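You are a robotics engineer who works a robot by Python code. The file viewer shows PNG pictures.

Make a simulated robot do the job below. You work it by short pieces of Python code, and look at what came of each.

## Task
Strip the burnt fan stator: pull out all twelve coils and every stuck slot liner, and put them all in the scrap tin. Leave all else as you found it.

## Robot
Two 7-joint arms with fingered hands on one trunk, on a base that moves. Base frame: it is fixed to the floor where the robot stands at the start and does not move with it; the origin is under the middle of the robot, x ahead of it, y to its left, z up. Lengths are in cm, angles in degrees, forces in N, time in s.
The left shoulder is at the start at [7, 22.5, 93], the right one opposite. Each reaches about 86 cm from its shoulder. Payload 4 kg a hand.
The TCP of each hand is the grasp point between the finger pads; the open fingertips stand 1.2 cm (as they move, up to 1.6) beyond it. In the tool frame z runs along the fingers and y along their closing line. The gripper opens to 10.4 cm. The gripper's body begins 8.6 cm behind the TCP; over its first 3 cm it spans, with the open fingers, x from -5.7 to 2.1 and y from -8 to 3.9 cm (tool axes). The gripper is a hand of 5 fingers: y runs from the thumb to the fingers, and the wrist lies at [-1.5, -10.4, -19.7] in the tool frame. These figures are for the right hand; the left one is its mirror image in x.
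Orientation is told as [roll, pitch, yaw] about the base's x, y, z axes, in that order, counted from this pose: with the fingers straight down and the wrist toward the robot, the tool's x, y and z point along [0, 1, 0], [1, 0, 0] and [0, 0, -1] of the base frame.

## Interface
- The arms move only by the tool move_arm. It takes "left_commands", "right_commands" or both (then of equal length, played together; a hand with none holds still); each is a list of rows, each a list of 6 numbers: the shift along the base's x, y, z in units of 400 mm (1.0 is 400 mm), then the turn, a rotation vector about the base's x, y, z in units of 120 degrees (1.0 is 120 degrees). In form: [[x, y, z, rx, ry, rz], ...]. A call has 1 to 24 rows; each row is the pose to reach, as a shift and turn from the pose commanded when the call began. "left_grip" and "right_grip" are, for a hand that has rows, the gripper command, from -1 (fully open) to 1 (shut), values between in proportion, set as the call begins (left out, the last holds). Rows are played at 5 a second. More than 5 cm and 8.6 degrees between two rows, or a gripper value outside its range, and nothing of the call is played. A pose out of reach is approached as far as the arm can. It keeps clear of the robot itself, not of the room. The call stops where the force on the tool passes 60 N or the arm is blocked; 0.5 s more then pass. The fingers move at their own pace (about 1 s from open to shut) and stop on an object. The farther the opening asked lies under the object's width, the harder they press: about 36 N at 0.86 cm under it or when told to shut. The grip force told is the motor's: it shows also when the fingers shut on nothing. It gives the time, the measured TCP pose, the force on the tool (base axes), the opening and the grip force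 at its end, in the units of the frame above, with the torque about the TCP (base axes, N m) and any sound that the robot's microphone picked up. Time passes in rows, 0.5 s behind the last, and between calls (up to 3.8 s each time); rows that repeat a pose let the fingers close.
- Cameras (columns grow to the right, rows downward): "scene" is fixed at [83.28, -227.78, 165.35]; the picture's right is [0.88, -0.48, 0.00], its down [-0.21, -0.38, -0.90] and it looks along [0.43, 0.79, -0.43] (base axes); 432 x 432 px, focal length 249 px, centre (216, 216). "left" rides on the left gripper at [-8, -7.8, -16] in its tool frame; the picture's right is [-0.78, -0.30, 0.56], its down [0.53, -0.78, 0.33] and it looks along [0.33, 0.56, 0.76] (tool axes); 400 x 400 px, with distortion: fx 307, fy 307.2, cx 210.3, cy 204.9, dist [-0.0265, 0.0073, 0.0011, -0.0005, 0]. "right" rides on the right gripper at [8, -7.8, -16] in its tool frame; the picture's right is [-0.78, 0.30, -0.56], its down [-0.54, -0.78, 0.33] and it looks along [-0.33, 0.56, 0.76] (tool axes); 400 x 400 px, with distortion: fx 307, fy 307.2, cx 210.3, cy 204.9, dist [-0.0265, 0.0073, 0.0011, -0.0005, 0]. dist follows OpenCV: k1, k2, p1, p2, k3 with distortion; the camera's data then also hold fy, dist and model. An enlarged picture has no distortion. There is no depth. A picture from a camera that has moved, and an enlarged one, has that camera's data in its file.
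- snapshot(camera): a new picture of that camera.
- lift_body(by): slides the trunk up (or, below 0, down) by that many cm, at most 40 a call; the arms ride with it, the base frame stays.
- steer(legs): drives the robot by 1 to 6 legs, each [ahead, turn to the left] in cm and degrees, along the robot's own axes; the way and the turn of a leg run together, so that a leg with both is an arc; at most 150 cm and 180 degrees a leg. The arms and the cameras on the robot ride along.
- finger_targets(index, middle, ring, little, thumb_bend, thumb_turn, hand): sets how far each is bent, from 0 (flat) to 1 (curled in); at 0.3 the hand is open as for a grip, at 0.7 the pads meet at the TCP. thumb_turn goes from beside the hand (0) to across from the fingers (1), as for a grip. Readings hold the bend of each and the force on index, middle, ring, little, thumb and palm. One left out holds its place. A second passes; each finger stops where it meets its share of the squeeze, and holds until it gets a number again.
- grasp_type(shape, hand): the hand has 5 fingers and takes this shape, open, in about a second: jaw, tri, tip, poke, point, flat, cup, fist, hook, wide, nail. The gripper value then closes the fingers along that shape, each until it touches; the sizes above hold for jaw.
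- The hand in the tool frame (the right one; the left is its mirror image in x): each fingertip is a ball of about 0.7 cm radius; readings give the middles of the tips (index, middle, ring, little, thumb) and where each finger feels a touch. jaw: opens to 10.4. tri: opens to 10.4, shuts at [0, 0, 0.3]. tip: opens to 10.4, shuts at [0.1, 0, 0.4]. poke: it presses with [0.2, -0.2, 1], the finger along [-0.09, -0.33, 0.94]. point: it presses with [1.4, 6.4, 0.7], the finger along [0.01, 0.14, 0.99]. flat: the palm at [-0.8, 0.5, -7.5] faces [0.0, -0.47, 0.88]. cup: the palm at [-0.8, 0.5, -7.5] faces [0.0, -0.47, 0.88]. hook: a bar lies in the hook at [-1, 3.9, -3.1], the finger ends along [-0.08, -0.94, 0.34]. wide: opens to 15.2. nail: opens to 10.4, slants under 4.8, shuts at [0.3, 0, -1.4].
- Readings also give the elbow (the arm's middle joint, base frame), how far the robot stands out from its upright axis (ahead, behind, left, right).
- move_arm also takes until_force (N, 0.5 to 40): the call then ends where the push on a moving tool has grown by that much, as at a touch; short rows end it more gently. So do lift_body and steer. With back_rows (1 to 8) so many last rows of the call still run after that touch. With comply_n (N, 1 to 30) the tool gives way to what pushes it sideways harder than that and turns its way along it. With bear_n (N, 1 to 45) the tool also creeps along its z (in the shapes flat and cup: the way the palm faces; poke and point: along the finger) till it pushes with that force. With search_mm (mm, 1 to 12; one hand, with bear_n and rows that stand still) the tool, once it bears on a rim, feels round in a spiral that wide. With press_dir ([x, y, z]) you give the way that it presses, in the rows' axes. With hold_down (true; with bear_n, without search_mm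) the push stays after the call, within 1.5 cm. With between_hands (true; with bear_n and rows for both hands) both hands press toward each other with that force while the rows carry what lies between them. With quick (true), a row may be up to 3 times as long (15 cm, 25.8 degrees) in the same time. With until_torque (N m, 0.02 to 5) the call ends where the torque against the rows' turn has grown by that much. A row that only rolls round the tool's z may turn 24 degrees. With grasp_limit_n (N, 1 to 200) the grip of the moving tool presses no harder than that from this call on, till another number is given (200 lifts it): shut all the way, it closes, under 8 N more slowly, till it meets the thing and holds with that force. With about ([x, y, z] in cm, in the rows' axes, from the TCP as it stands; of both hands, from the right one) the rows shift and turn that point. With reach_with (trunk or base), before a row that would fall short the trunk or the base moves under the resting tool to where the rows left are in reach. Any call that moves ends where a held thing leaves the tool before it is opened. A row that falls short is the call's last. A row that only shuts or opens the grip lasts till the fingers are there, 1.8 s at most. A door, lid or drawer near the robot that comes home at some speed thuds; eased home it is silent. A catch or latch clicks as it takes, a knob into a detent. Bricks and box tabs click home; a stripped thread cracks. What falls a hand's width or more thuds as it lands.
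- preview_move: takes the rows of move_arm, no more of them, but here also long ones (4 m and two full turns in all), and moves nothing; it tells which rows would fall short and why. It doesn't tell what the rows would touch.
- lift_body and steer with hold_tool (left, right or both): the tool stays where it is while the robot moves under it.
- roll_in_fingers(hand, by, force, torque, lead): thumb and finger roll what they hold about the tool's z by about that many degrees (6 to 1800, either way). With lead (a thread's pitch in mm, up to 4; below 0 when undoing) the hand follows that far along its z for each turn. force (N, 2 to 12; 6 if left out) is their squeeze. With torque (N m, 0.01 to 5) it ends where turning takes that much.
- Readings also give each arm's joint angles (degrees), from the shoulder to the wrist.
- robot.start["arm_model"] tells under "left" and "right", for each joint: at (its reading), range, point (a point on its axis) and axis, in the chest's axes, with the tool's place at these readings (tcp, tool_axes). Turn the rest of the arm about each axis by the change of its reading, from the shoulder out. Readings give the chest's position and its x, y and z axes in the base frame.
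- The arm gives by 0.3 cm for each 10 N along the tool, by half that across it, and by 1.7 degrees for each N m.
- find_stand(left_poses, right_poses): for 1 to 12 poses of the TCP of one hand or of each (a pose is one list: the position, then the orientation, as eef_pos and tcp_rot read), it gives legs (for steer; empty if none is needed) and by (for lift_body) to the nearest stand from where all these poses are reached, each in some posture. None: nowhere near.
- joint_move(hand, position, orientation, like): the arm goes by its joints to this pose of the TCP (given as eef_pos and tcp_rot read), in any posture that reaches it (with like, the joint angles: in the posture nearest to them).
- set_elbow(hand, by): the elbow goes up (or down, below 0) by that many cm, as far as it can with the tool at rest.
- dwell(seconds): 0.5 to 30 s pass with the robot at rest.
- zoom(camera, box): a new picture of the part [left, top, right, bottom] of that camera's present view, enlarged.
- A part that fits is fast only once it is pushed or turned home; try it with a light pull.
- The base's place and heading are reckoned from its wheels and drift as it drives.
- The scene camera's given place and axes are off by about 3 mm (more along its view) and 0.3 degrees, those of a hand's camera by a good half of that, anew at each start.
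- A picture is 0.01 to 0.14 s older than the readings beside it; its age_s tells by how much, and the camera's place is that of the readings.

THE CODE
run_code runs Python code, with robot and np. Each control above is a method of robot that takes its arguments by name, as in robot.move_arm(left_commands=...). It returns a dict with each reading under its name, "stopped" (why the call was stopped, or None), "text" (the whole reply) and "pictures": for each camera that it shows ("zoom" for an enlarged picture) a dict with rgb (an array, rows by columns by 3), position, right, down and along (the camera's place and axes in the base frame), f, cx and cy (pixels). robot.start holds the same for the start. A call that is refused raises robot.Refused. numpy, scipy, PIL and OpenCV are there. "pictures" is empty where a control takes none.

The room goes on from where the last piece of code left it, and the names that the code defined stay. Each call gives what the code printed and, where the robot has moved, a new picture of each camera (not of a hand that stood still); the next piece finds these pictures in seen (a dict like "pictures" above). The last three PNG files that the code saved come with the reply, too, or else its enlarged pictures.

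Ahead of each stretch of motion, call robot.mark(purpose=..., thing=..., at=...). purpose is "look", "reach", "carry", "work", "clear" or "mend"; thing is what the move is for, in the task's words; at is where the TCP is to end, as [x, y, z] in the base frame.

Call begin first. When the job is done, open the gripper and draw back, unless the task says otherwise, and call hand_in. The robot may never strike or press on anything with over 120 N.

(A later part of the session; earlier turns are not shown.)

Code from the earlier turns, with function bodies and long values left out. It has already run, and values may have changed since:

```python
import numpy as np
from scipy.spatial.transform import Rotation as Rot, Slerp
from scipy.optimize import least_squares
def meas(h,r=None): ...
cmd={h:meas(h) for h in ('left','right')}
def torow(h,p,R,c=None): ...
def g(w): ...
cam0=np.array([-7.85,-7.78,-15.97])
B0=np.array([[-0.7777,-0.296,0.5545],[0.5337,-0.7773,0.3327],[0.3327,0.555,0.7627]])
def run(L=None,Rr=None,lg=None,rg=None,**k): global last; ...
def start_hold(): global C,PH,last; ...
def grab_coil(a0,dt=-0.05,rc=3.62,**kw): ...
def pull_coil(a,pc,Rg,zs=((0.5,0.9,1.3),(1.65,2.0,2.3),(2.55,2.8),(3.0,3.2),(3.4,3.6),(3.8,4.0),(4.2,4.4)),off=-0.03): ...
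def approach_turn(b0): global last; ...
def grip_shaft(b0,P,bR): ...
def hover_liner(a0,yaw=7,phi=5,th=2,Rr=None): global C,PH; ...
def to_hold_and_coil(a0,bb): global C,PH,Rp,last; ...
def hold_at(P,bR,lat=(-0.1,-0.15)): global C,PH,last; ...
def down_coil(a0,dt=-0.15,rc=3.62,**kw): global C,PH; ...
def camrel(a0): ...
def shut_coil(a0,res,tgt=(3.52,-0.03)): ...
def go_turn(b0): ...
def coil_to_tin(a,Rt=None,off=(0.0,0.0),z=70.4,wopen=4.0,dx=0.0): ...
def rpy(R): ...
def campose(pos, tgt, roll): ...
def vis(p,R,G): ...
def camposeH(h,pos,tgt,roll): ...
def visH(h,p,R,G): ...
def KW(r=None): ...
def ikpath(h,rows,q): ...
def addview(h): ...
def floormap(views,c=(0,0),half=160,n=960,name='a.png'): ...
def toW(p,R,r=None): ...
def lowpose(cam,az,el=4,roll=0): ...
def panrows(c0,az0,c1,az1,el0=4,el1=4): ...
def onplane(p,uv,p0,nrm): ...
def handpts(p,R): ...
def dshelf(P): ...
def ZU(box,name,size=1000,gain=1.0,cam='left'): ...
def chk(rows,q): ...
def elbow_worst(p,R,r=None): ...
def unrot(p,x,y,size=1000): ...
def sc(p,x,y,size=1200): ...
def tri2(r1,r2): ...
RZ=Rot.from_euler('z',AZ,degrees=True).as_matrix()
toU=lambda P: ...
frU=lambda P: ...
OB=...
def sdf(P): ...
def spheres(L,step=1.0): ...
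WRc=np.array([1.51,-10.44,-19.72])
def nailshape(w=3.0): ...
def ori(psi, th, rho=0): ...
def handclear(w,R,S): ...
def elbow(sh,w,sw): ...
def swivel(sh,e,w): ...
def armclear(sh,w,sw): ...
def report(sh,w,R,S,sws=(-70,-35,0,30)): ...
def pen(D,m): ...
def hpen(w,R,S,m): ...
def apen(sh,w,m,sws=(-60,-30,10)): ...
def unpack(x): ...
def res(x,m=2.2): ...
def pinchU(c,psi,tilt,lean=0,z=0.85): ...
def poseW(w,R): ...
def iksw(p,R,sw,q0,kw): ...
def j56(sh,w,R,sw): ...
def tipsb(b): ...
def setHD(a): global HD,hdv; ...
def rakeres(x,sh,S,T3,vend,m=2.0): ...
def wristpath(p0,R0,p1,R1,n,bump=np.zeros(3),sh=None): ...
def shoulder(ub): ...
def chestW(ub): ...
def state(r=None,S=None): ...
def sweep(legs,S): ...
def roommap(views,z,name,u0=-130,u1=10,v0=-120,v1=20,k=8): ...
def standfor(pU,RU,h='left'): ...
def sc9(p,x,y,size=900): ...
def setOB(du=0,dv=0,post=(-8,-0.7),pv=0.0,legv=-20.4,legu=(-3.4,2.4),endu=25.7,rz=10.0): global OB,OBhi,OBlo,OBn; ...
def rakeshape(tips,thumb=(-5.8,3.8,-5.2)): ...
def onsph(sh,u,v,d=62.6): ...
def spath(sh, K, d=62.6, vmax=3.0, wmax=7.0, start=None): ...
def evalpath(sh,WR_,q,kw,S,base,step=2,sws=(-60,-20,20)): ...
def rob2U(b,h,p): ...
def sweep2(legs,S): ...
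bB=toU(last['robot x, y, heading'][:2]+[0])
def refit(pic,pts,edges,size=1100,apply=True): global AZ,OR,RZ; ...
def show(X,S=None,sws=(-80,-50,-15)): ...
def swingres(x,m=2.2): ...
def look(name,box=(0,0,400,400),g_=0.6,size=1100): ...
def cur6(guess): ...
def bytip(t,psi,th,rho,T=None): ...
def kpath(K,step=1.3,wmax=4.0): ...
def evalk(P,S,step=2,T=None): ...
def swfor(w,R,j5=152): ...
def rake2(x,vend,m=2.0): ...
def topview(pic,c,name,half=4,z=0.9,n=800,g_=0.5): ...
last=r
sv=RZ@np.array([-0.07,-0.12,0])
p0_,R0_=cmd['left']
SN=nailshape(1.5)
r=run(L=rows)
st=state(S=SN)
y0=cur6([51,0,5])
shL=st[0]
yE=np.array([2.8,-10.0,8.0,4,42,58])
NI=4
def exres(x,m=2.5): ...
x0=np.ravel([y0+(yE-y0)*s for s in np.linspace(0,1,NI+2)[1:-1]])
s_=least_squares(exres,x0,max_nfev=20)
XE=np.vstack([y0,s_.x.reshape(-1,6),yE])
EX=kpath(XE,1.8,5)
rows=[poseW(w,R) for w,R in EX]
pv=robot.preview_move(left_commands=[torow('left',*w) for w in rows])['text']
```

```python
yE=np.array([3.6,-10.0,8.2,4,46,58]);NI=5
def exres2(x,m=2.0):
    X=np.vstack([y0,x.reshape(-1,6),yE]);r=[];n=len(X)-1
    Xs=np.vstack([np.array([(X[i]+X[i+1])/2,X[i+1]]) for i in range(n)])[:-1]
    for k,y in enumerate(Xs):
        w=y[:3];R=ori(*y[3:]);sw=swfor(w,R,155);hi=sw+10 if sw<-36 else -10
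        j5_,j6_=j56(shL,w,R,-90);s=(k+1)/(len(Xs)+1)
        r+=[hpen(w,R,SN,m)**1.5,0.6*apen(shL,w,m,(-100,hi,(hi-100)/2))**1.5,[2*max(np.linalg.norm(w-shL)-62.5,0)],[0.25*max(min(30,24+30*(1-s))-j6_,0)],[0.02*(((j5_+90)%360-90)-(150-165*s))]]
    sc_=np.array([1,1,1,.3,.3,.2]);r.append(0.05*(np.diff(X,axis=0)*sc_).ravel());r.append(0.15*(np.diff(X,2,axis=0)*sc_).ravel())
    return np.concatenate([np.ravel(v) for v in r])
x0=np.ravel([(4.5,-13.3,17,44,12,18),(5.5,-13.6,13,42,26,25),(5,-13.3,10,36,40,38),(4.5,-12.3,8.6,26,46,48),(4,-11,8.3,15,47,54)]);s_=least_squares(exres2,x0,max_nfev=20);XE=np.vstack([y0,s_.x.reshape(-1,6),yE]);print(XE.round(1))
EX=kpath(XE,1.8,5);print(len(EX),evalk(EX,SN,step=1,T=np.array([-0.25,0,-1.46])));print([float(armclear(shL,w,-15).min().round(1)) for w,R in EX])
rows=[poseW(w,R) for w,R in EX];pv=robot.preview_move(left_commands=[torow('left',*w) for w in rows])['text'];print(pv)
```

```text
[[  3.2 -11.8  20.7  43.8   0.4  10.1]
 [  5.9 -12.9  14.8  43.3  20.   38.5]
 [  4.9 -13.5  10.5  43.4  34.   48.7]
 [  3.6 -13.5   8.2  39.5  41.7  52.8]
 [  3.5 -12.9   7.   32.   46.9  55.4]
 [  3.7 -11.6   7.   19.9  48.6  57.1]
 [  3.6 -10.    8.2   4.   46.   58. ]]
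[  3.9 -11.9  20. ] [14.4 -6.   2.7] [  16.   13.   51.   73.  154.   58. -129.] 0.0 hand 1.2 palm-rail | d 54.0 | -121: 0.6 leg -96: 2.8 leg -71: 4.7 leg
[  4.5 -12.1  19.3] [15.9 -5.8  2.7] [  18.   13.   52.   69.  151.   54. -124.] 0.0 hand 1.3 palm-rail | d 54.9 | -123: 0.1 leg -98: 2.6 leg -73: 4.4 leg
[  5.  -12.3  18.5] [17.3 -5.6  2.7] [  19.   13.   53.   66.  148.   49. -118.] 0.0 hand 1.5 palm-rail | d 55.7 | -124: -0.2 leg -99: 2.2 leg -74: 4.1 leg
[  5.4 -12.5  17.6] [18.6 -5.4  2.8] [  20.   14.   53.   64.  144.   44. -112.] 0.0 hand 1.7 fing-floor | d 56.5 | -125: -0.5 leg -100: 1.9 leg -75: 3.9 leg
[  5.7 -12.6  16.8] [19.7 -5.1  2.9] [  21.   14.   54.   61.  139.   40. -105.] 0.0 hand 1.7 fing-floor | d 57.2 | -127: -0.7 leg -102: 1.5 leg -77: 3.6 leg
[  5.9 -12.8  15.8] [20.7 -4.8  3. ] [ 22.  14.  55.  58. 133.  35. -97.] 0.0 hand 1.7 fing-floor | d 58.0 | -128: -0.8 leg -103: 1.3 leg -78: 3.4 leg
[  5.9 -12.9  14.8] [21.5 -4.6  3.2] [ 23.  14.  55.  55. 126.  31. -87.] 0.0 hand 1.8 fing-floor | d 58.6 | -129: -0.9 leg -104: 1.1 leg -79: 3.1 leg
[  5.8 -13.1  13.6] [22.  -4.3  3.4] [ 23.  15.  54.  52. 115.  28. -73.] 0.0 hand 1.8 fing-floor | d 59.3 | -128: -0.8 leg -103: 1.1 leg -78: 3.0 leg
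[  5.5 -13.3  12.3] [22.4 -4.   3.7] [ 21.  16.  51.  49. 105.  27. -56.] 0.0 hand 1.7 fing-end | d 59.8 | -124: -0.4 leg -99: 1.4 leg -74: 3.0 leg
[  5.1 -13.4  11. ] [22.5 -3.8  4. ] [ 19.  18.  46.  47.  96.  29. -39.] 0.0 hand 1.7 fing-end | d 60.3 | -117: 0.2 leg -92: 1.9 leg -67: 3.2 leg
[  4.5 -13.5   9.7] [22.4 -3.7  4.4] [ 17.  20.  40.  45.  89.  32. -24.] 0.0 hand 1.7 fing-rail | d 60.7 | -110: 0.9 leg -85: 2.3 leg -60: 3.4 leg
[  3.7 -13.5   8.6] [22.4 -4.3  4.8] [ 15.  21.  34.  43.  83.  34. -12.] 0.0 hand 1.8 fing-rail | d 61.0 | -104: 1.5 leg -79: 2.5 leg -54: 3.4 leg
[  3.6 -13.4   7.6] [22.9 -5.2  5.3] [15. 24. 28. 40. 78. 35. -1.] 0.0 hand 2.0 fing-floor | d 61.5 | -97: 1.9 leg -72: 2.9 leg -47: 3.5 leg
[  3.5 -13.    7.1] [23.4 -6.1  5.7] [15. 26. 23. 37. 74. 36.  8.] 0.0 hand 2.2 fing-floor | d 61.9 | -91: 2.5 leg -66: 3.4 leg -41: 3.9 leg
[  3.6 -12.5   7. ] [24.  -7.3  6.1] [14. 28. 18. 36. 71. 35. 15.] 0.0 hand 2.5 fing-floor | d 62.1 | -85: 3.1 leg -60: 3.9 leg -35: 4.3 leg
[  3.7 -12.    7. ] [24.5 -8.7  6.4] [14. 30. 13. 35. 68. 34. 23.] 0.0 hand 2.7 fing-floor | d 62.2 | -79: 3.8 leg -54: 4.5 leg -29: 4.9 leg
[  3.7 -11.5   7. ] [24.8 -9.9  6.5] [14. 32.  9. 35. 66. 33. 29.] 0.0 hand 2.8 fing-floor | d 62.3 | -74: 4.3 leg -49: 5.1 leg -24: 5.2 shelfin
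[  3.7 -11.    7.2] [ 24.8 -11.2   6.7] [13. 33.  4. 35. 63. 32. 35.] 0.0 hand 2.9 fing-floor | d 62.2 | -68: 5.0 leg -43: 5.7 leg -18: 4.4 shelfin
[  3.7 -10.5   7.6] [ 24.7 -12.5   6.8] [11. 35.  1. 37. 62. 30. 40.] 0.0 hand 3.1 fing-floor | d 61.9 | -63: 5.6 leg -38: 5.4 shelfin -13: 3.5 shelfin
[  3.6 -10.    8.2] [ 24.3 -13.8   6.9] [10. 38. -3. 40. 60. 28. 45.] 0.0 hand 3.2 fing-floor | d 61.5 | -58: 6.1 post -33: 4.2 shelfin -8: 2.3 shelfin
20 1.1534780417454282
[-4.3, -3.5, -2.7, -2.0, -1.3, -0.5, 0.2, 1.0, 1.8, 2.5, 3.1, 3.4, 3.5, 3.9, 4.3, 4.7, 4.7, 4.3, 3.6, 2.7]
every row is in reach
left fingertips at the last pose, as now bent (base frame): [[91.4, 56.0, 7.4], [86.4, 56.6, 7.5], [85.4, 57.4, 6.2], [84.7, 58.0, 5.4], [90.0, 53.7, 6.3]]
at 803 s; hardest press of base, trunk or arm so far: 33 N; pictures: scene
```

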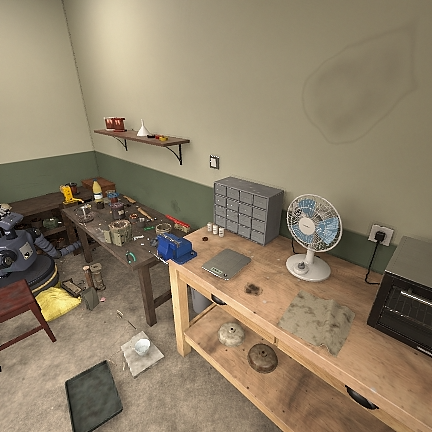

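```python
XE2=XE.copy();XE2[1,:2]+=[-0.3,0.45];XE2[2,1]+=0.35
EX=kpath(XE2,1.8,5);print(len(EX),min(handclear(w,R,SN).min() for w,R in EX).round(2),min(armclear(shL,w,-106).min() for w,R in EX[:10]).round(2))
rows=[poseW(w,R) for w,R in EX]
robot.mark(purpose='carry',thing='dropped coil: out of the nook',at=[float(v) for v in rows[-1][0]])
r=run(L=rows);st=state(S=SN);print(r['left_grip_width'],r['left_grip_force'],r['left_finger forces'])
lS=look('a.png',box=(160,195,280,315),g_=0.5)
```

```text
20 1.07 1.25
stopped None | q [9.8, 36.2, 1.0, 39.7, 55.9, 26.6, 45.9] | F [-0.3, -0.9, -0.9] []
base [-59.9 -31.3   0. ] -40.0 sh [-40.  -18.7  50.7] elbow [-22.5  -7.8  25.1] wrist [  3.8 -10.1   8.1] swivel -36 hand 3.1 fing-floor | d 61.7 | -36: 4.8 shelfin
tips [[25.3, -13.1, 7.4], [20.8, -11.0, 7.3], [20.2, -10.1, 6.2], [19.8, -9.1, 5.3], [23.5, -14.8, 6.1]]
1.31 7.0 [6.3, 0.0, 0.0, 0.0, 6.5, 0.0]
at 808 s; hardest press of base, trunk or arm so far: 33 N; pictures: scene, left, a.png
```

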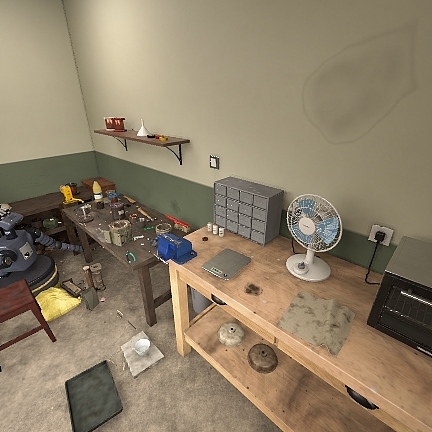

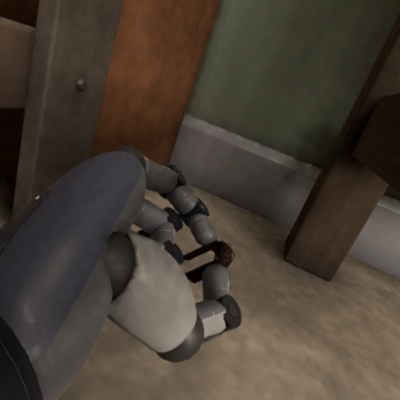

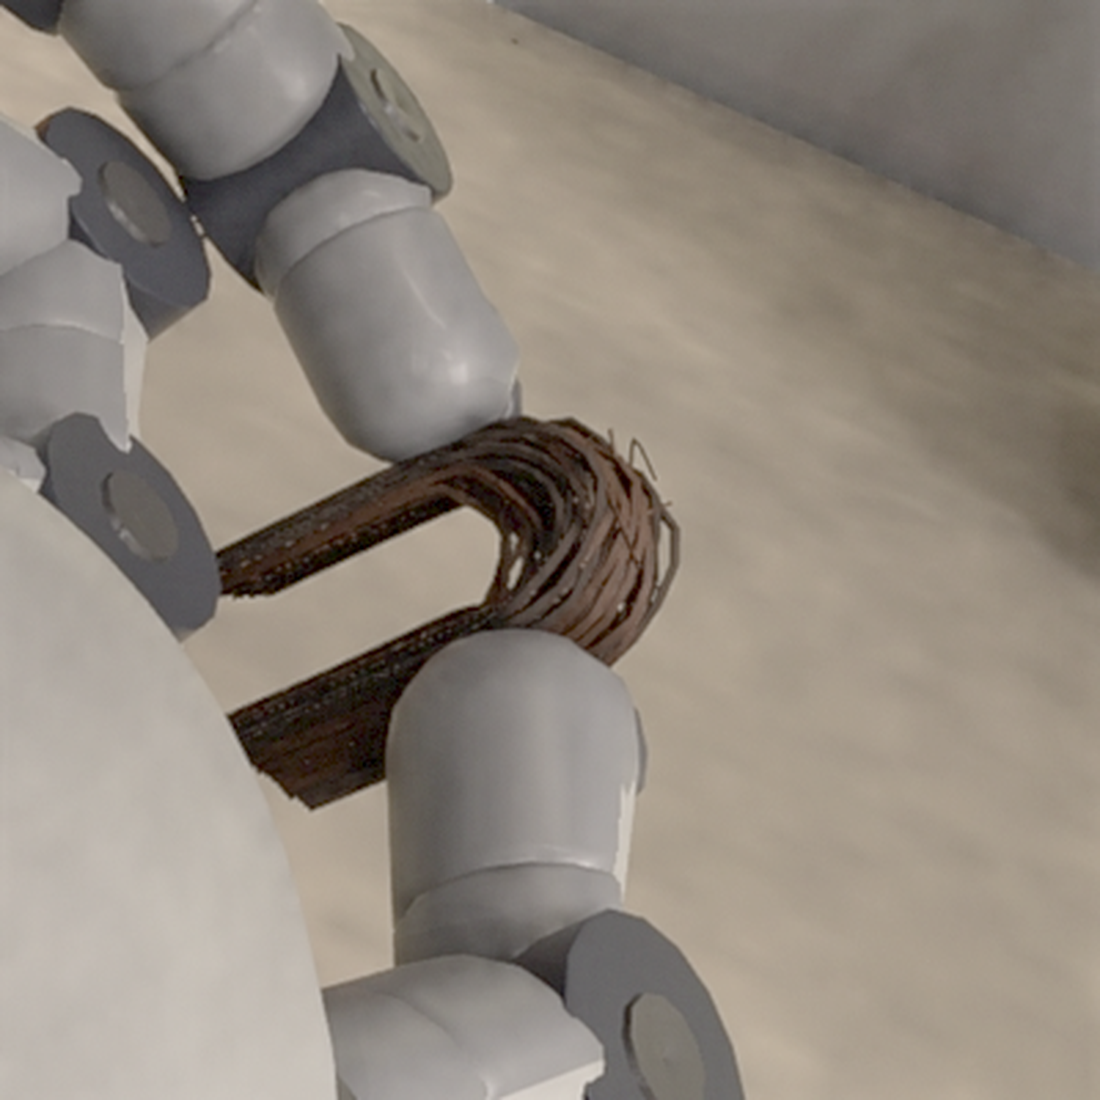

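```python
sh_,w_,R_,sw_=st;print([float(handclear(w_+[0,0,s],R_,SN).min().round(1)) for s in range(0,21,4)],[float(armclear(sh_+[0,0,s],w_+[0,0,s],sw_).min().round(1)) for s in range(0,21,4)])
shU=sh_+[0,0,20];wU=w_+[0,0,20];kwU=KW();kwU['chest']=kwU['chest']+[0,0,20];y0=cur6([4,46,58])
OUT=spath(shU,[(wU[0],wU[1],*y0[3:]),(-8,-9.6,6,46,62),(-20,-9.6,6,47,62),(-30,-10.5,-8,48,58),(-27.5,-14.5,-45,48,54),(-25.5,-18,-72,46,48)],start=wU,d=62.4,vmax=3.2)
print(len(OUT));qo=evalpath(shU,OUT,np.array(last['left_joint angles'],float),kwU,SN,bB,sws=(-40,0,40));mc=min(handclear(w,R,SN).min() for w,R in OUT);print(mc)
wE,RE=OUT[-1];print([float(handclear(wE+[0,0,s],RE,SN).min().round(1)) for s in range(0,71,7)])
```

```text
[3.1, 3.9, 4.3, 4.3, 4.6, 4.9] [4.7, 4.7, 3.9, 3.7, 3.7, 3.7]
24
[  2.5 -10.   26.8] [ 9. 36. -0. 38. 55. 29. 48.] 0.0 sw -35 hand 4.2 cam-leg | d 61.8 | -40: 4.2 mid 0: 1.5 mid 40: 2.7 mid base 36.6
[-2.2 -9.8 22.6] [ 5. 32. -0. 38. 55. 36. 51.] 0.0 sw -32 hand 3.6 cam-leg | d 61.9 | -40: 4.5 mid 0: 1.6 mid 40: 2.5 mid base 32.3
[-7.5 -9.6 18.7] [ 0. 29. -1. 37. 55. 42. 54.] 0.0 sw -29 hand 3.9 cam-leg | d 62.0 | -40: 4.9 mid 0: 1.9 mid 40: 2.5 mid base 27.4
[-12.9  -9.6  15.5] [-3. 25. -2. 35. 54. 49. 55.] 0.0 sw -25 hand 3.9 fing-leg | d 62.2 | -40: 5.5 mid 0: 2.4 mid 40: 2.7 mid base 22.4
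[-18.6  -9.6  12.8] [-7. 21. -3. 34. 53. 56. 56.] 0.0 sw -20 hand 3.9 fing-leg | d 62.4 | -40: 6.2 mid 0: 2.9 mid 40: 2.8 mid base 17.3
[-24.2  -9.7  11. ] [-11.  18.  -5.  34.  51.  62.  56.] 0.0 sw -11 hand 4.1 fing-leg | d 62.4 | -40: 7.1 mid 0: 3.4 mid 40: 2.6 mid base 12.3
[-29.1 -10.2   9.9] [-14.  16.  -9.  34.  46.  67.  56.] 0.0 sw 1 hand 5.5 fing-floor | d 62.4 | -40: 7.8 rail 0: 4.2 mid 40: 2.7 mid base 8.0
[-29.7 -11.3   9.7] [-13.  16. -16.  34.  39.  68.  56.] 0.0 sw 5 hand 4.7 fing-leg | d 62.4 | -40: 8.7 mid 0: 4.6 mid 40: 3.3 mid base 6.6
[-28.7 -12.7   9.7] [-11.  18. -23.  34.  32.  68.  57.] 0.0 sw 4 hand 5.3 fing-floor | d 62.4 | -40: 8.5 mid 0: 4.8 mid 40: 4.2 mid base 5.4
[-27.6 -14.4   9.7] [ -8.  19. -30.  34.  25.  67.  58.] 0.0 sw 3 hand 5.3 fing-floor | d 62.4 | -40: 8.3 mid 0: 5.2 mid 40: 5.3 mid base 4.3
[-26.6 -16.1   9.9] [ -5.  20. -38.  34.  18.  67.  59.] 0.0 sw 1 hand 5.2 fing-floor | d 62.4 | -40: 8.4 mid 0: 5.8 mid 40: 6.6 mid base 3.2
[-25.7 -17.6  10. ] [ -2.  21. -44.  34.  11.  66.  59.] 0.0 sw 0 hand 5.0 fing-floor | d 62.4 | -40: 8.5 mid 0: 6.5 mid 40: 7.8 mid base 2.4
[-25.5 -18.   10.1] [ -2.  21. -45.  34.  10.  66.  59.] 0.0 sw 0 hand 5.0 fing-floor | d 62.4 | -40: 8.6 mid 0: 6.7 mid 40: 8.2 mid base 2.2
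3.4991455778927847
[5.0, 12.0, 14.4, 14.4, 14.4, 14.4, 10.0, 5.5, 4.4, 7.4, 12.7]
at 808 s; hardest press of base, trunk or arm so far: 33 N; pictures: none, as the robot has not moved
```

```python
robot.mark(purpose='carry',thing='dropped coil: out of the lane, on its way to the scrap tin',at=[float(v) for v in poseW(*OUT[-1])[0]])
r=robot.lift_body(by=20);last=r
for h in ('left','right'):cmd[h]=meas(h)
st=state(S=SN);print(r['left_grip_width'],r['left_finger forces'])
shU,wU=st[0],st[1];y0=cur6([4,46,58])
OUT=spath(shU,[(wU[0],wU[1],*y0[3:]),(-8,-9.6,6,46,62),(-20,-9.6,6,47,62),(-29.5,-10.3,-8,48,60),(-27,-12.5,-42,48,58),(-24.5,-14,-68,46,56)],start=wU,d=62.4,vmax=3.3)
mc=min(handclear(w,R,SN).min() for w,R in OUT);wE,RE=OUT[-1];up=[float(handclear(wE+[0,0,s],RE,SN).min().round(1)) for s in range(0,71,5)];P=(SN[0]-WRc)@RE.T+wE
print(len(OUT),mc,up,(np.hypot(*(P[:,:2]-bB[:2]).T)-SN[1]-25.5).min())
rows=[poseW(w,R) for w,R in OUT];pv=robot.preview_move(left_commands=[torow('left',*w) for w in rows])['text'];print(pv)
if pv.startswith('every row') and mc>2.5 and min(up)>2.5 and not r['stopped']:
    r=run(L=rows);st=state(S=SN);print(r['left_grip_width'],r['left_finger forces'])
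lS=look('a.png',box=(160,195,280,315),g_=0.5)
```

```text
stopped None | q [9.9, 36.4, 0.5, 39.7, 56.5, 26.8, 45.6] | F [0.8, 0.0, 0.2] []
base [-59.9 -31.3   0. ] -40.0 sh [-40.  -18.7  70.7] elbow [-22.6  -7.9  44.6] wrist [  3.7 -10.2  28.2] swivel -38 hand 4.8 cam-leg | d 61.5 | -38: 3.8 mid
tips [[25.4, -13.1, 27.4], [20.8, -11.1, 27.4], [20.1, -10.2, 26.3], [19.7, -9.2, 25.4], [23.5, -14.9, 26.2]]
1.23 [7.2, 0.1, 0.0, 0.1, 7.2, 0.0]
23 3.4415074277256936 [5.4, 10.4, 11.2, 11.2, 11.2, 11.2, 11.2, 11.2, 9.3, 6.1, 3.4, 2.6, 4.0, 7.7, 12.1] 5.694424977108444
every row is in reach
left fingertips at the last pose, as now bent (base frame): [[54.3, 20.7, 9.4], [53.2, 25.5, 9.5], [53.7, 26.8, 8.4], [54.2, 27.6, 7.6], [51.7, 21.2, 8.2]]
stopped None | q [-4.2, 23.9, -41.5, 34.0, 10.5, 68.8, 68.4] | F [-0.6, -0.1, -0.2] []
base [-59.9 -31.3   0. ] -40.0 sh [-40.  -18.7  70.7] elbow [-32.8  -9.   39.8] wrist [-24.4 -14.1  10.4] swivel 10 hand 5.3 fing-floor | d 62.4 | 10: 4.7 mid
tips [[-20.6, -35.6, 9.3], [-20.1, -30.6, 9.5], [-19.4, -29.7, 8.4], [-18.6, -29.0, 7.5], [-22.9, -34.3, 8.1]]
1.23 [6.5, 0.0, 0.0, 0.0, 6.3, 0.1]
at 816 s; hardest press of base, trunk or arm so far: 33 N; pictures: scene, right, left, a.png
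```

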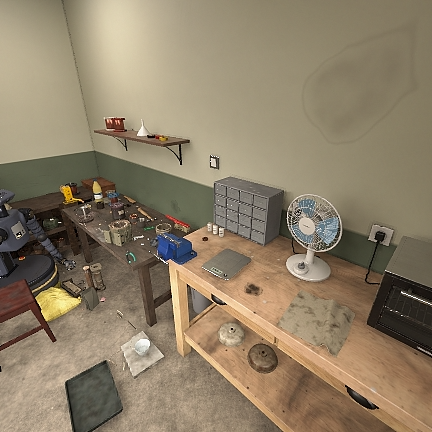

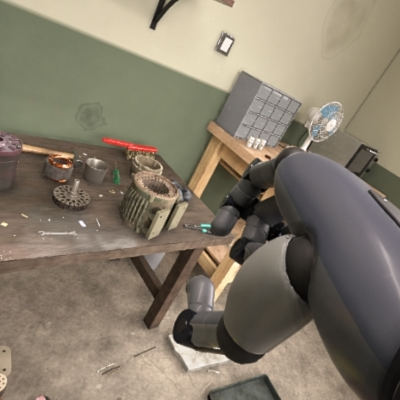

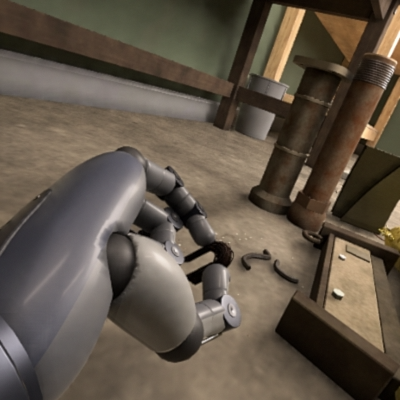

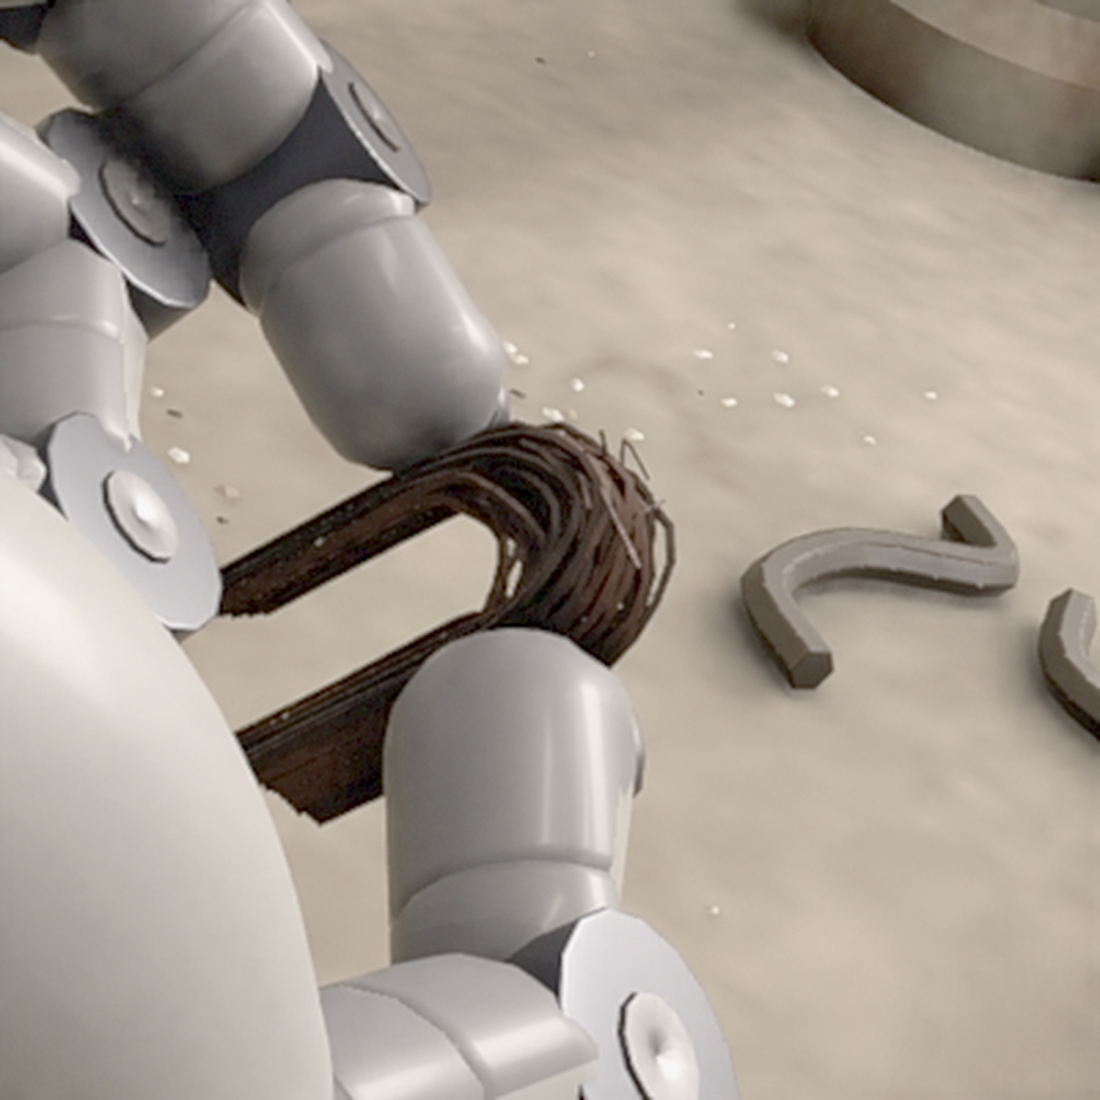

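```python
robot.mark(purpose='carry',thing='dropped coil to the scrap tin',at=[77.5,23.5,76.0])
r=robot.lift_body(by=36);last=r
for h in ('left','right'):cmd[h]=meas(h)
st=state(S=SN);print(r['left_grip_width'],r['left_finger forces'])
OB['top']=(-120,31,0,40,57,63);OB['winder']=(-11,3,-8,8,60,84);OB['crank']=(-6,6,-19,-6,66,74);OB['stator']=(-10,2,-66,-53,65,78)
OBn=list(OB);OBa=np.array([OB[k] for k in OBn]);OBlo=OBa[:,[0,2,4]];OBhi=OBa[:,[1,3,5]]
Rz0=Rot.from_euler('z',18.5,degrees=True).as_matrix();TU=(np.array([77.07,23.49,0])-[62.5,61.5,0])@Rz0+[0.8,-0.5,0];print(TU)
MT=np.array([-0.3,-0.1,-1.3]);y0=cur6([-68,46,56])
KT=[y0,[-26.5,-18,60,-66,42,44],[-26,-24,77,-56,32,26],[-18,-31,90,-40,16,10],bytip((TU[0]-0.5,TU[1],76),-25,4,0,MT)]
CT=kpath(KT,3.8,7.5);print(len(CT),evalk(CT,SN,step=2,T=MT))
rows=[poseW(w,R) for w,R in CT]
if len(rows)<=24: pv=robot.preview_move(left_commands=[torow('left',*w) for w in rows])['text'];print(pv)
print([float(min(armclear(st[0],w,s).min() for s in range(-100,40,20)).round(1)) for w,R in CT])
```

```text
stopped None | q [-3.6, 24.3, -44.0, 33.7, 13.0, 69.1, 67.7] | F [0.4, -0.4, 0.2] []
base [-59.9 -31.3   0. ] -40.0 sh [-40.  -18.7 106.8] elbow [-32.6  -9.2  75.8] wrist [-24.4 -14.2  46.3] swivel 11 hand 11.2 palm-leg | d 62.6 | 11: 7.0 top
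tips [[-20.7, -35.8, 45.2], [-20.1, -30.8, 45.4], [-19.4, -29.8, 44.3], [-18.6, -29.1, 43.5], [-22.9, -34.4, 44.2]]
1.24 [7.2, 0.0, 0.0, 0.1, 6.9, 0.0]
[  2.55632567 -41.16891098   0.        ]
[-25.3 -15.3  50.4] [-22.5 -36.2  48.2] [-12.  31. -40.  56.  15.  56.  61.] 0.0 hand 10.1 palm-ttop | d 58.3 | -15: 5.4 top 10: 4.9 top 35: 5.9 top
[-26.5 -17.8  59.4] [-22.9 -38.3  55.5] [-25.  37. -29.  87.  18.  34.  48.] 0.0 hand 5.4 palm-ttop | d 49.3 | -27: 6.9 top -2: 6.6 top 23: 7.9 top
[-26.4 -20.9  68.9] [-21.1 -40.4  62.6] [-34.  35. -15. 109.  16.   9.  39.] 0.0 hand 2.8 palm-ttop | d 40.3 | -49: 10.8 top -24: 11.2 top 1: 11.6 ttop
[-25.8 -24.7  78.7] [-18.1 -42.1  69.2] [-33.  28.  -7. 127.   9. -21.  36.] 0.0 hand 5.1 fing-ttop | d 32.1 | -72: 10.7 top -47: 12.7 top -22: 12.9 winder
[-21.6 -28.7  86.5] [-12.3 -43.   73.9] [-18.  29.  -6. 133.   8. -51.  37.] 0.0 hand 7.6 fing-stator | d 29.1 | -78: 10.2 top -53: 10.4 top -28: 8.9 winder
[-15.3 -32.2  91.5] [ -5.3 -42.5  75.9] [ -0.  32.  -7. 127.  13. -74.  35.] 0.0 hand 7.8 fing-stator | d 32.0 | -78: 13.4 top -53: 9.7 winder -28: 3.7 winder
[ -7.7 -34.6  93.7] [  2.1 -41.2  76. ] [ 14.  33.  -8. 114.  16. -84.  32.] 0.0 hand 9.8 fing-stator | d 38.3 | -78: 13.2 crank -53: 5.6 winder -28: 1.2 winder
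13 2.7762466861657304
every row is in reach
left fingertips at the last pose, as now bent (base frame): [[79.0, 22.3, 76.2], [77.2, 23.7, 80.6], [77.2, 25.3, 81.3], [77.3, 26.5, 81.7], [76.2, 22.6, 76.2]]
[4.9, 5.2, 6.7, 8.2, 5.9, 4.7, 4.9, 6.0, 6.3, 4.6, 3.3, 2.8, 2.1]
at 821 s; hardest press of base, trunk or arm so far: 33 N; pictures: scene, right, left
```

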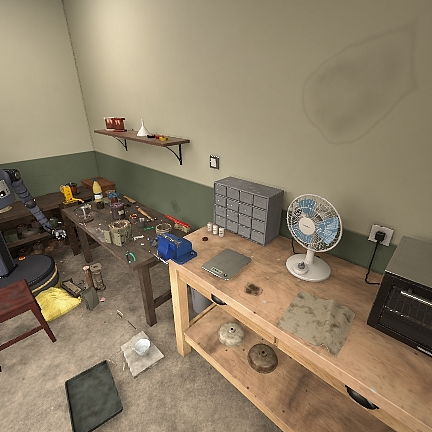

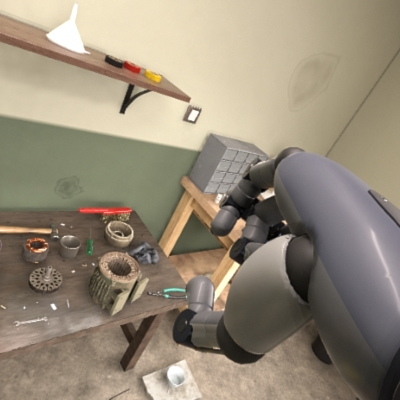

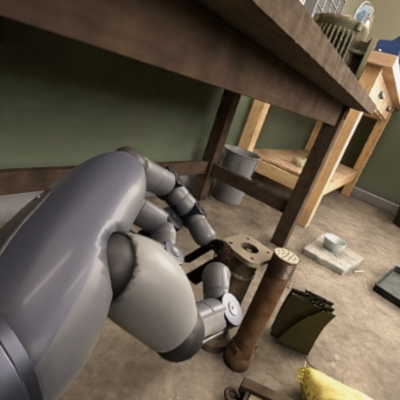

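```python
KT=[y0,[-27,-18,60,-70,42,44],[-27.5,-24,77,-63,32,26],[-20,-31,90,-44,16,10],bytip((TU[0]-0.7,TU[1]-0.3,76),-28,5,0,MT)]
CT=kpath(KT,3.2,6.5);mc=min(handclear(w,R,SN).min() for w,R in CT);print(len(CT),mc,[float(min(armclear(st[0],w,s).min() for s in range(-100,40,20)).round(1)) for w,R in CT])
rows=[poseW(w,R) for w,R in CT];pv=robot.preview_move(left_commands=[torow('left',*w) for w in rows])['text'];print(pv)
if pv.startswith('every row') and mc>3.5:
    robot.mark(purpose='carry',thing='dropped coil to the scrap tin',at=[float(v) for v in rows[-1][0]])
    r=run(L=rows);st=state(S=SN);print(r['left_grip_width'],r['left_finger forces'],r['chest position'])
    lT=look('a.png',g_=0.8);topview(lT,TU[:2],'b.png',half=9,z=69.3,n=900,g_=0.8)
```

```text
17 5.160664743263107 [5.1, 4.9, 5.6, 7.0, 8.3, 6.2, 4.9, 4.6, 5.4, 5.7, 6.2, 5.1, 4.0, 3.3, 2.9, 2.7, 2.2]
every row is in reach
left fingertips at the last pose, as now bent (base frame): [[78.9, 21.8, 76.2], [77.1, 23.4, 80.6], [77.2, 25.0, 81.3], [77.3, 26.2, 81.7], [76.1, 22.3, 76.1]]
stopped None | q [12.7, 33.6, -7.1, 114.5, 17.9, -82.0, 29.2] | F [1.2, -0.3, -0.2] []
base [-59.9 -31.3   0. ] -40.0 sh [-40.  -18.7 106.8] elbow [-22.2 -10.   80.3] wrist [ -7.8 -34.1  93.5] swivel -53 hand 9.3 fing-stator | d 38.0 | -53: 5.7 winder
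tips [[3.0, -41.9, 76.3], [1.9, -39.9, 80.7], [2.3, -38.5, 81.3], [2.9, -37.3, 81.8], [0.5, -40.5, 76.0]]
1.17 [6.6, 0.0, 0.1, 0.0, 6.4, 0.0] [15.84, 12.68, 106.79]
at 825 s; hardest press of base, trunk or arm so far: 33 N; pictures: scene, left, a.png, b.png
```

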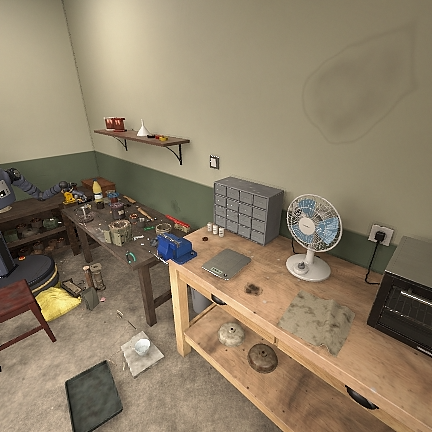

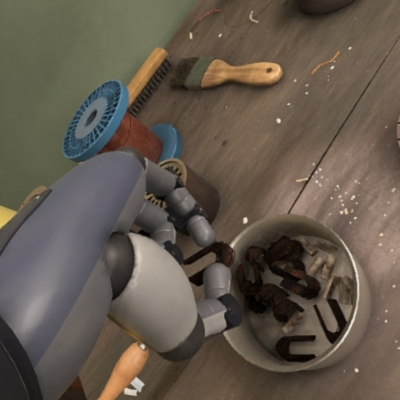

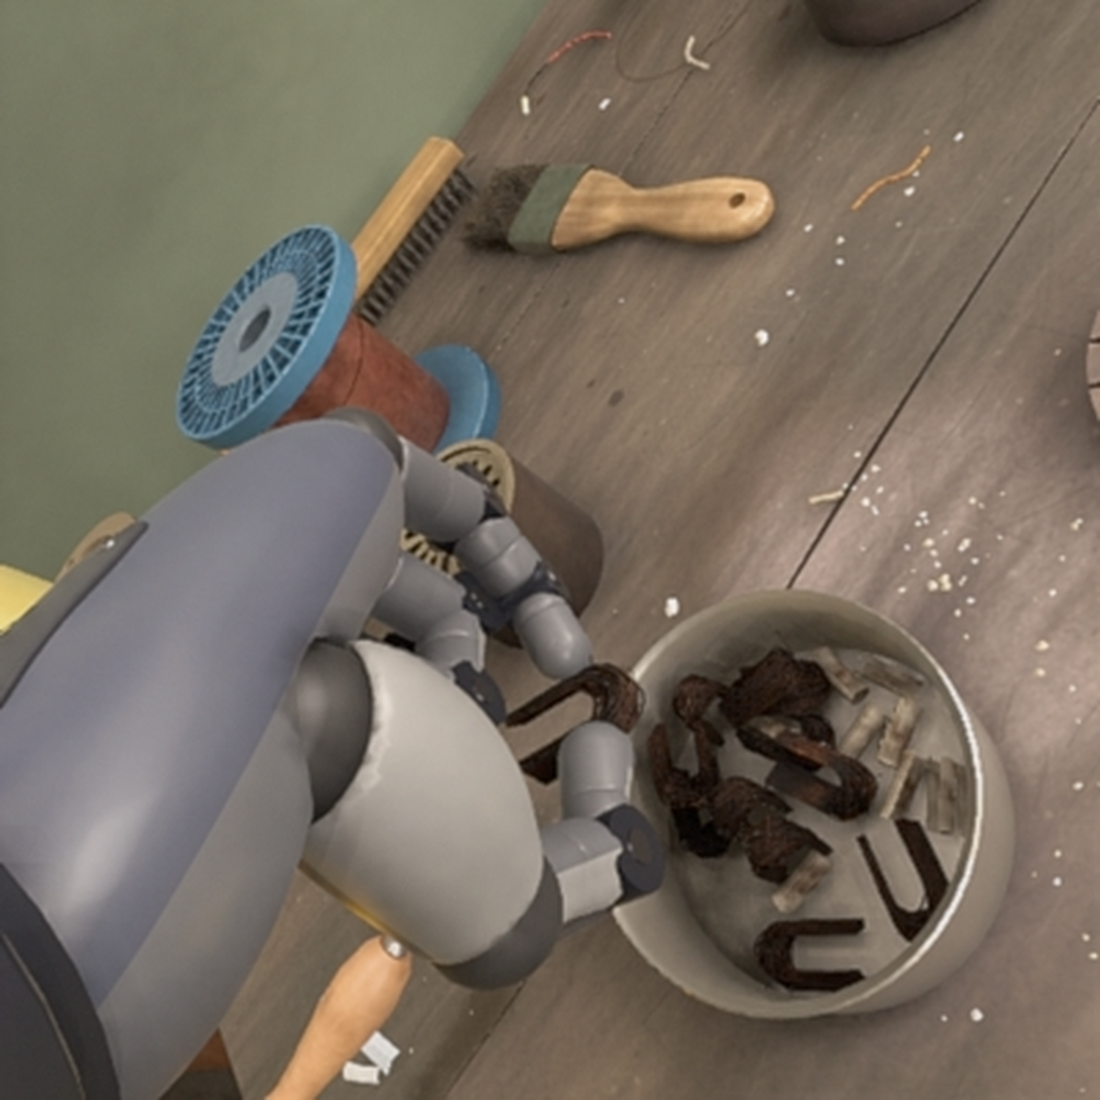

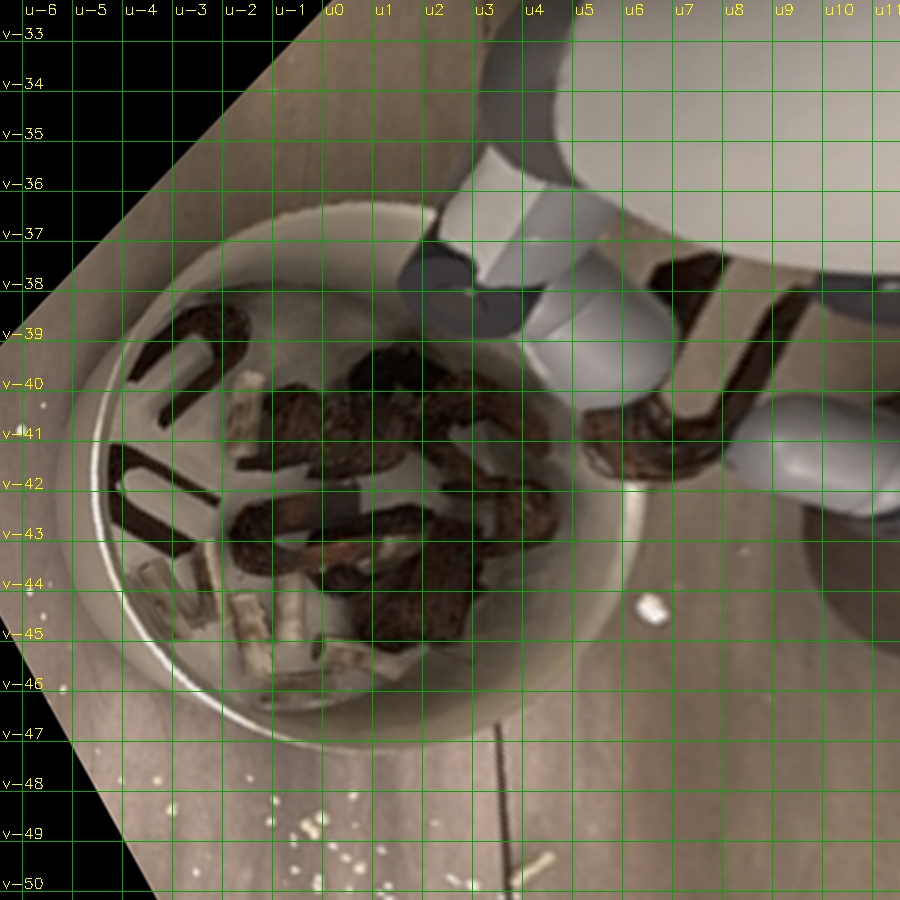

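```python
y0=cur6([-28,5,0]);yD=bytip((0.4,-41.4,70.6),-28,3,0,MT)
DR=kpath([y0,yD],1.3,3);print(len(DR),[float(min(armclear(st[0],w,s).min() for s in (-70,-55,-40)).round(1)) for w,R in DR])
w,R=DR[-1];S3=nailshape(3.0);P=(S3[0]-WRc)@R.T+w;print('lowest',(P[:,2]-S3[1]).min())
rows=[poseW(w,R) for w,R in DR]
robot.mark(purpose='carry',thing='dropped coil into the scrap tin',at=[float(v) for v in rows[-1][0]])
r=run(L=rows,until_force=4);st=state(S=SN);print(r['left_grip_width'],r['left_finger forces'])
lU=look('a.png',g_=0.8)
if not r['stopped'] and r['left_grip_width']>0.8:
    robot.mark(purpose='clear',thing='coil in the scrap tin',at=[float(v) for v in rows[-1][0]])
    r=run(L=[cmd['left']]*4,lg=g(3.0));st=state(S=S3);print(r['left_grip_width'],r['left_finger forces'],r['text'].split('\n')[-3:])
    lV=look('b.png',g_=0.8)
```

```text
5 [2.5, 2.8, 3.1, 3.5, 3.8]
lowest 69.9061294725988
stopped None | q [7.7, 31.6, -9.0, 111.4, 14.4, -76.2, 30.0] | F [-0.4, -0.8, 0.5] []
base [-59.9 -31.3   0. ] -40.0 sh [-40.  -18.7 106.8] elbow [-24.4  -9.3  78.9] wrist [ -8.7 -34.5  88.4] swivel -53 hand 4.9 tip-ttop | d 39.6 | -53: 7.5 winder
tips [[1.7, -41.9, 70.6], [0.6, -40.0, 75.1], [1.1, -38.6, 75.8], [1.7, -37.5, 76.2], [-0.7, -40.6, 70.7]]
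1.02 [5.8, 0.0, 0.0, 0.0, 5.3, 0.0]
stopped None | q [7.7, 31.6, -9.0, 111.4, 14.4, -76.2, 30.0] | F [0.2, 0.2, 0.5] []
base [-59.9 -31.3   0. ] -40.0 sh [-40.  -18.7 106.8] elbow [-24.4  -9.3  78.9] wrist [ -8.7 -34.5  88.4] swivel -53 hand 4.8 tip-ttop | d 39.6 | -53: 7.5 winder
tips [[2.5, -42.4, 70.8], [0.7, -40.1, 73.9], [1.0, -38.5, 74.7], [1.4, -37.4, 75.5], [-1.5, -40.2, 70.5]]
3.01 [0.0, 0.0, 0.0, 0.1, 0.0, 0.0] ['chest axes: [[0.9249, -0.3801, -0.0001], [0.3801, 0.9249, 0.0001], [0.0001, -0.0001, 1.0]]', 'hardest press of base, trunk or arm so far: 33 N', 'stops so far: 5']
at 830 s; hardest press of base, trunk or arm so far: 33 N; pictures: scene, left, a.png, b.png
```

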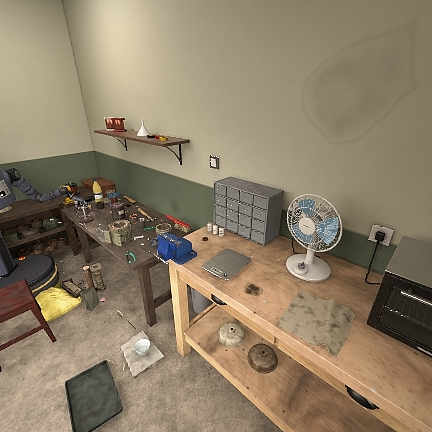

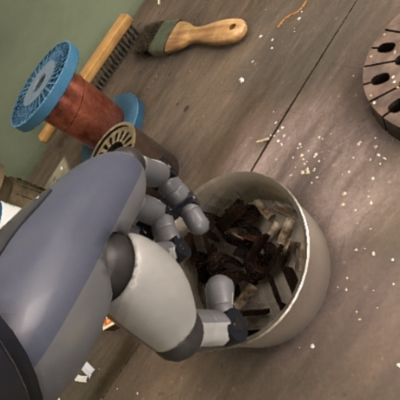

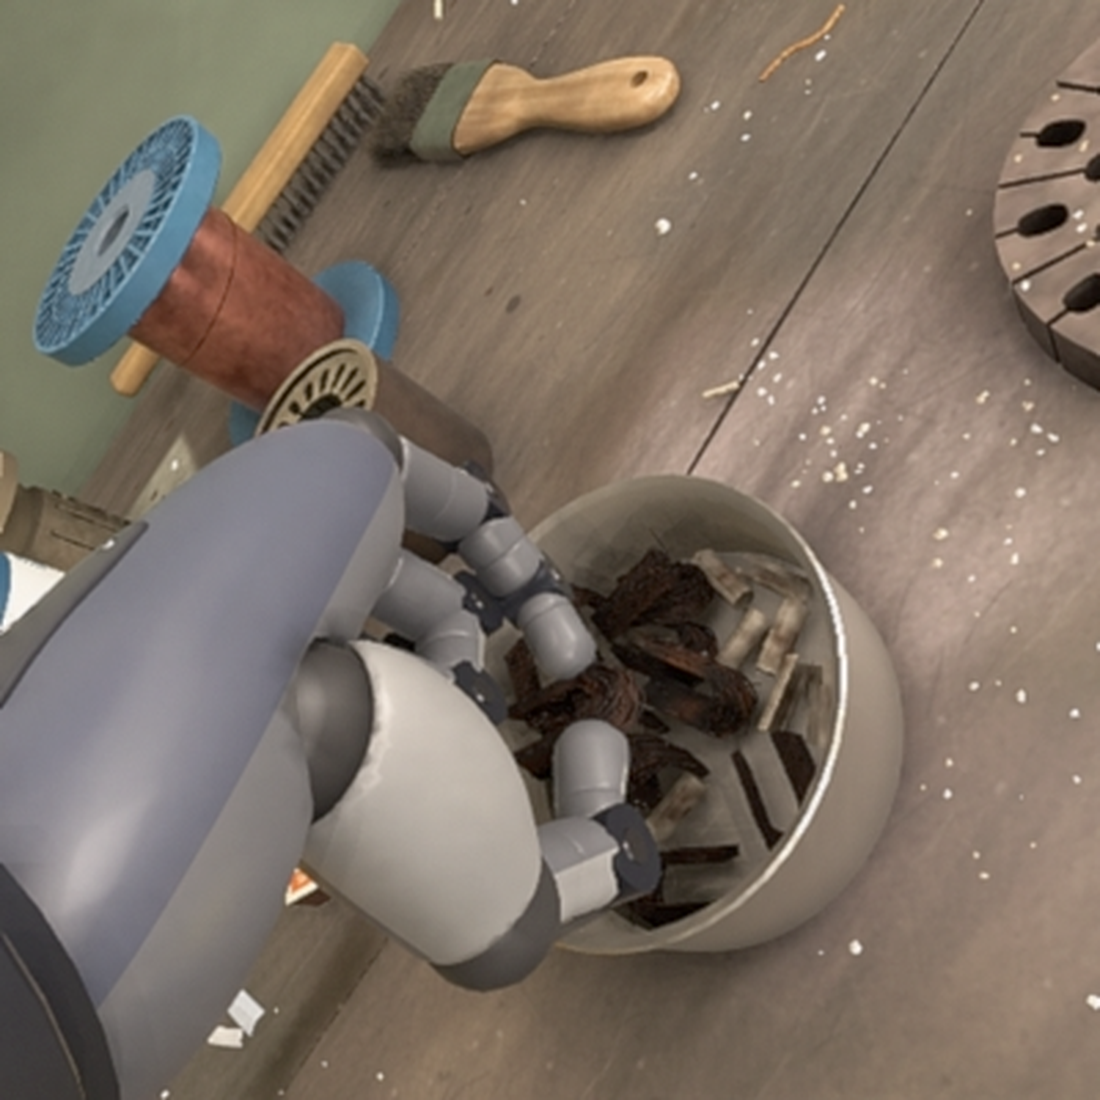

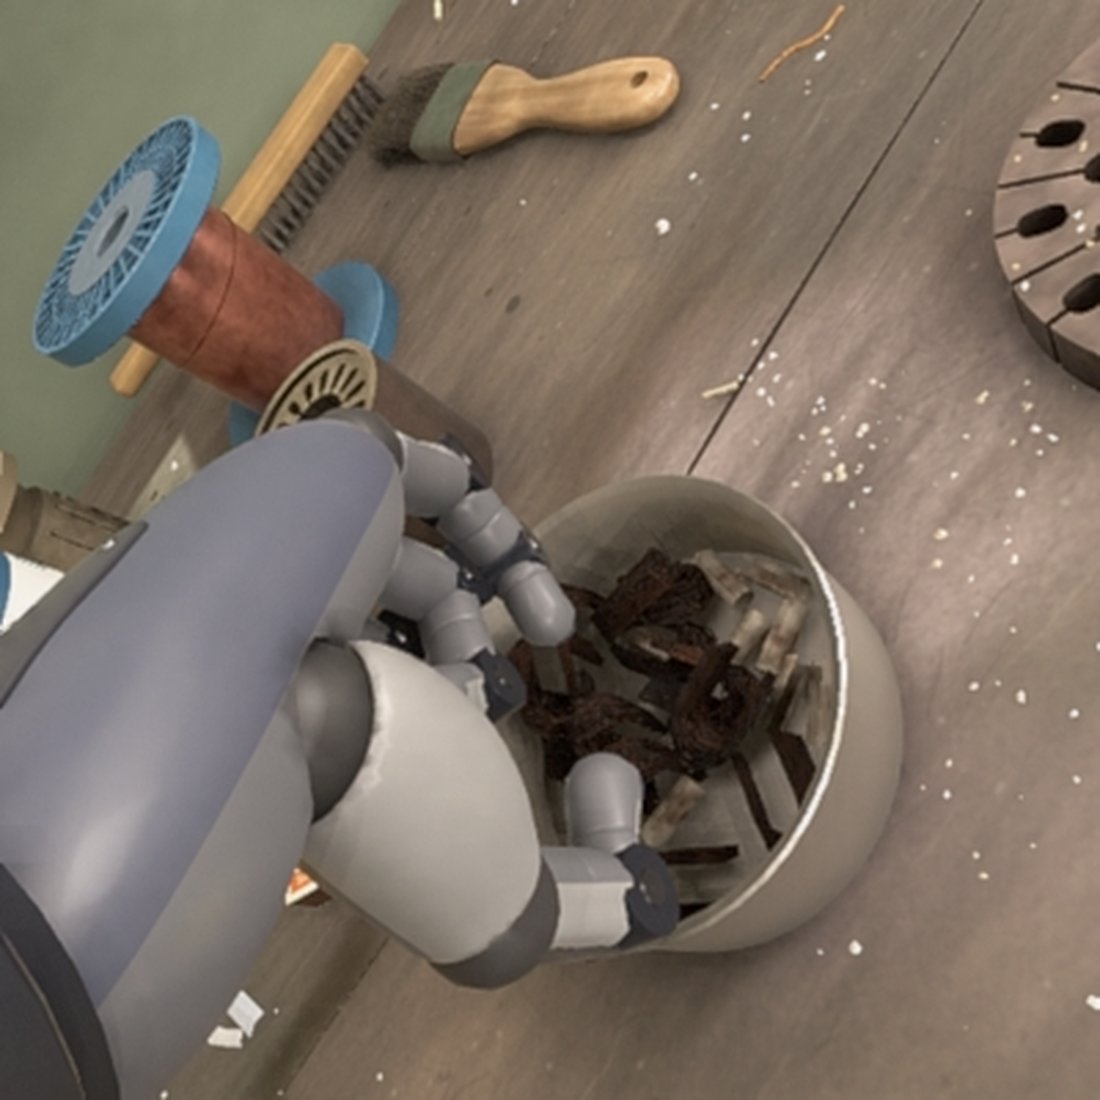

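```python
y0=cur6([-28,3,0]);SU=np.array([-3.9,-60.3,66.5])
def pix(y,P):
    R=ori(*y[3:]);c=R@(cam0-WRc)+y[:3];d=B0@(R.T@(np.array(P)-c));return (np.array([210,205])+307*d[:2]/d[2]).round()
yR=bytip((-6,-52,88),-48,-8,0,MT);print(pix(yR,(0.95,-41.7,67)),pix(yR,SU))
for cand in [((-6,-50,88),-40,-10,10),((-8,-52,90),-55,-5,0),((-4,-50,88),-35,-15,10),((-8,-48,88),-35,-10,15),((-10,-47,88),-30,0,10),((-6,-54,88),-35,-12,0)]:
    y=bytip(*cand,MT);print(cand,pix(y,(0.95,-41.7,67)),pix(y,SU),y[:3].round())
```

```text
[229. 338.] [301. 200.]
((-6, -50, 88), -40, -10, 10) [204. 299.] [310. 190.] [-10. -43. 108.]
((-8, -52, 90), -55, -5, 0) [233. 351.] [287. 213.] [-12. -44. 109.]
((-4, -50, 88), -35, -15, 10) [210. 287.] [326. 185.] [ -7. -45. 108.]
((-8, -48, 88), -35, -10, 15) [193. 266.] [312. 177.] [-12. -41. 108.]
((-10, -47, 88), -30, 0, 10) [206. 274.] [328. 189.] [-18. -39. 106.]
((-6, -54, 88), -35, -12, 0) [208. 320.] [303. 204.] [-10. -49. 108.]
at 830 s; hardest press of base, trunk or arm so far: 33 N; pictures: none, as the robot has not moved
```

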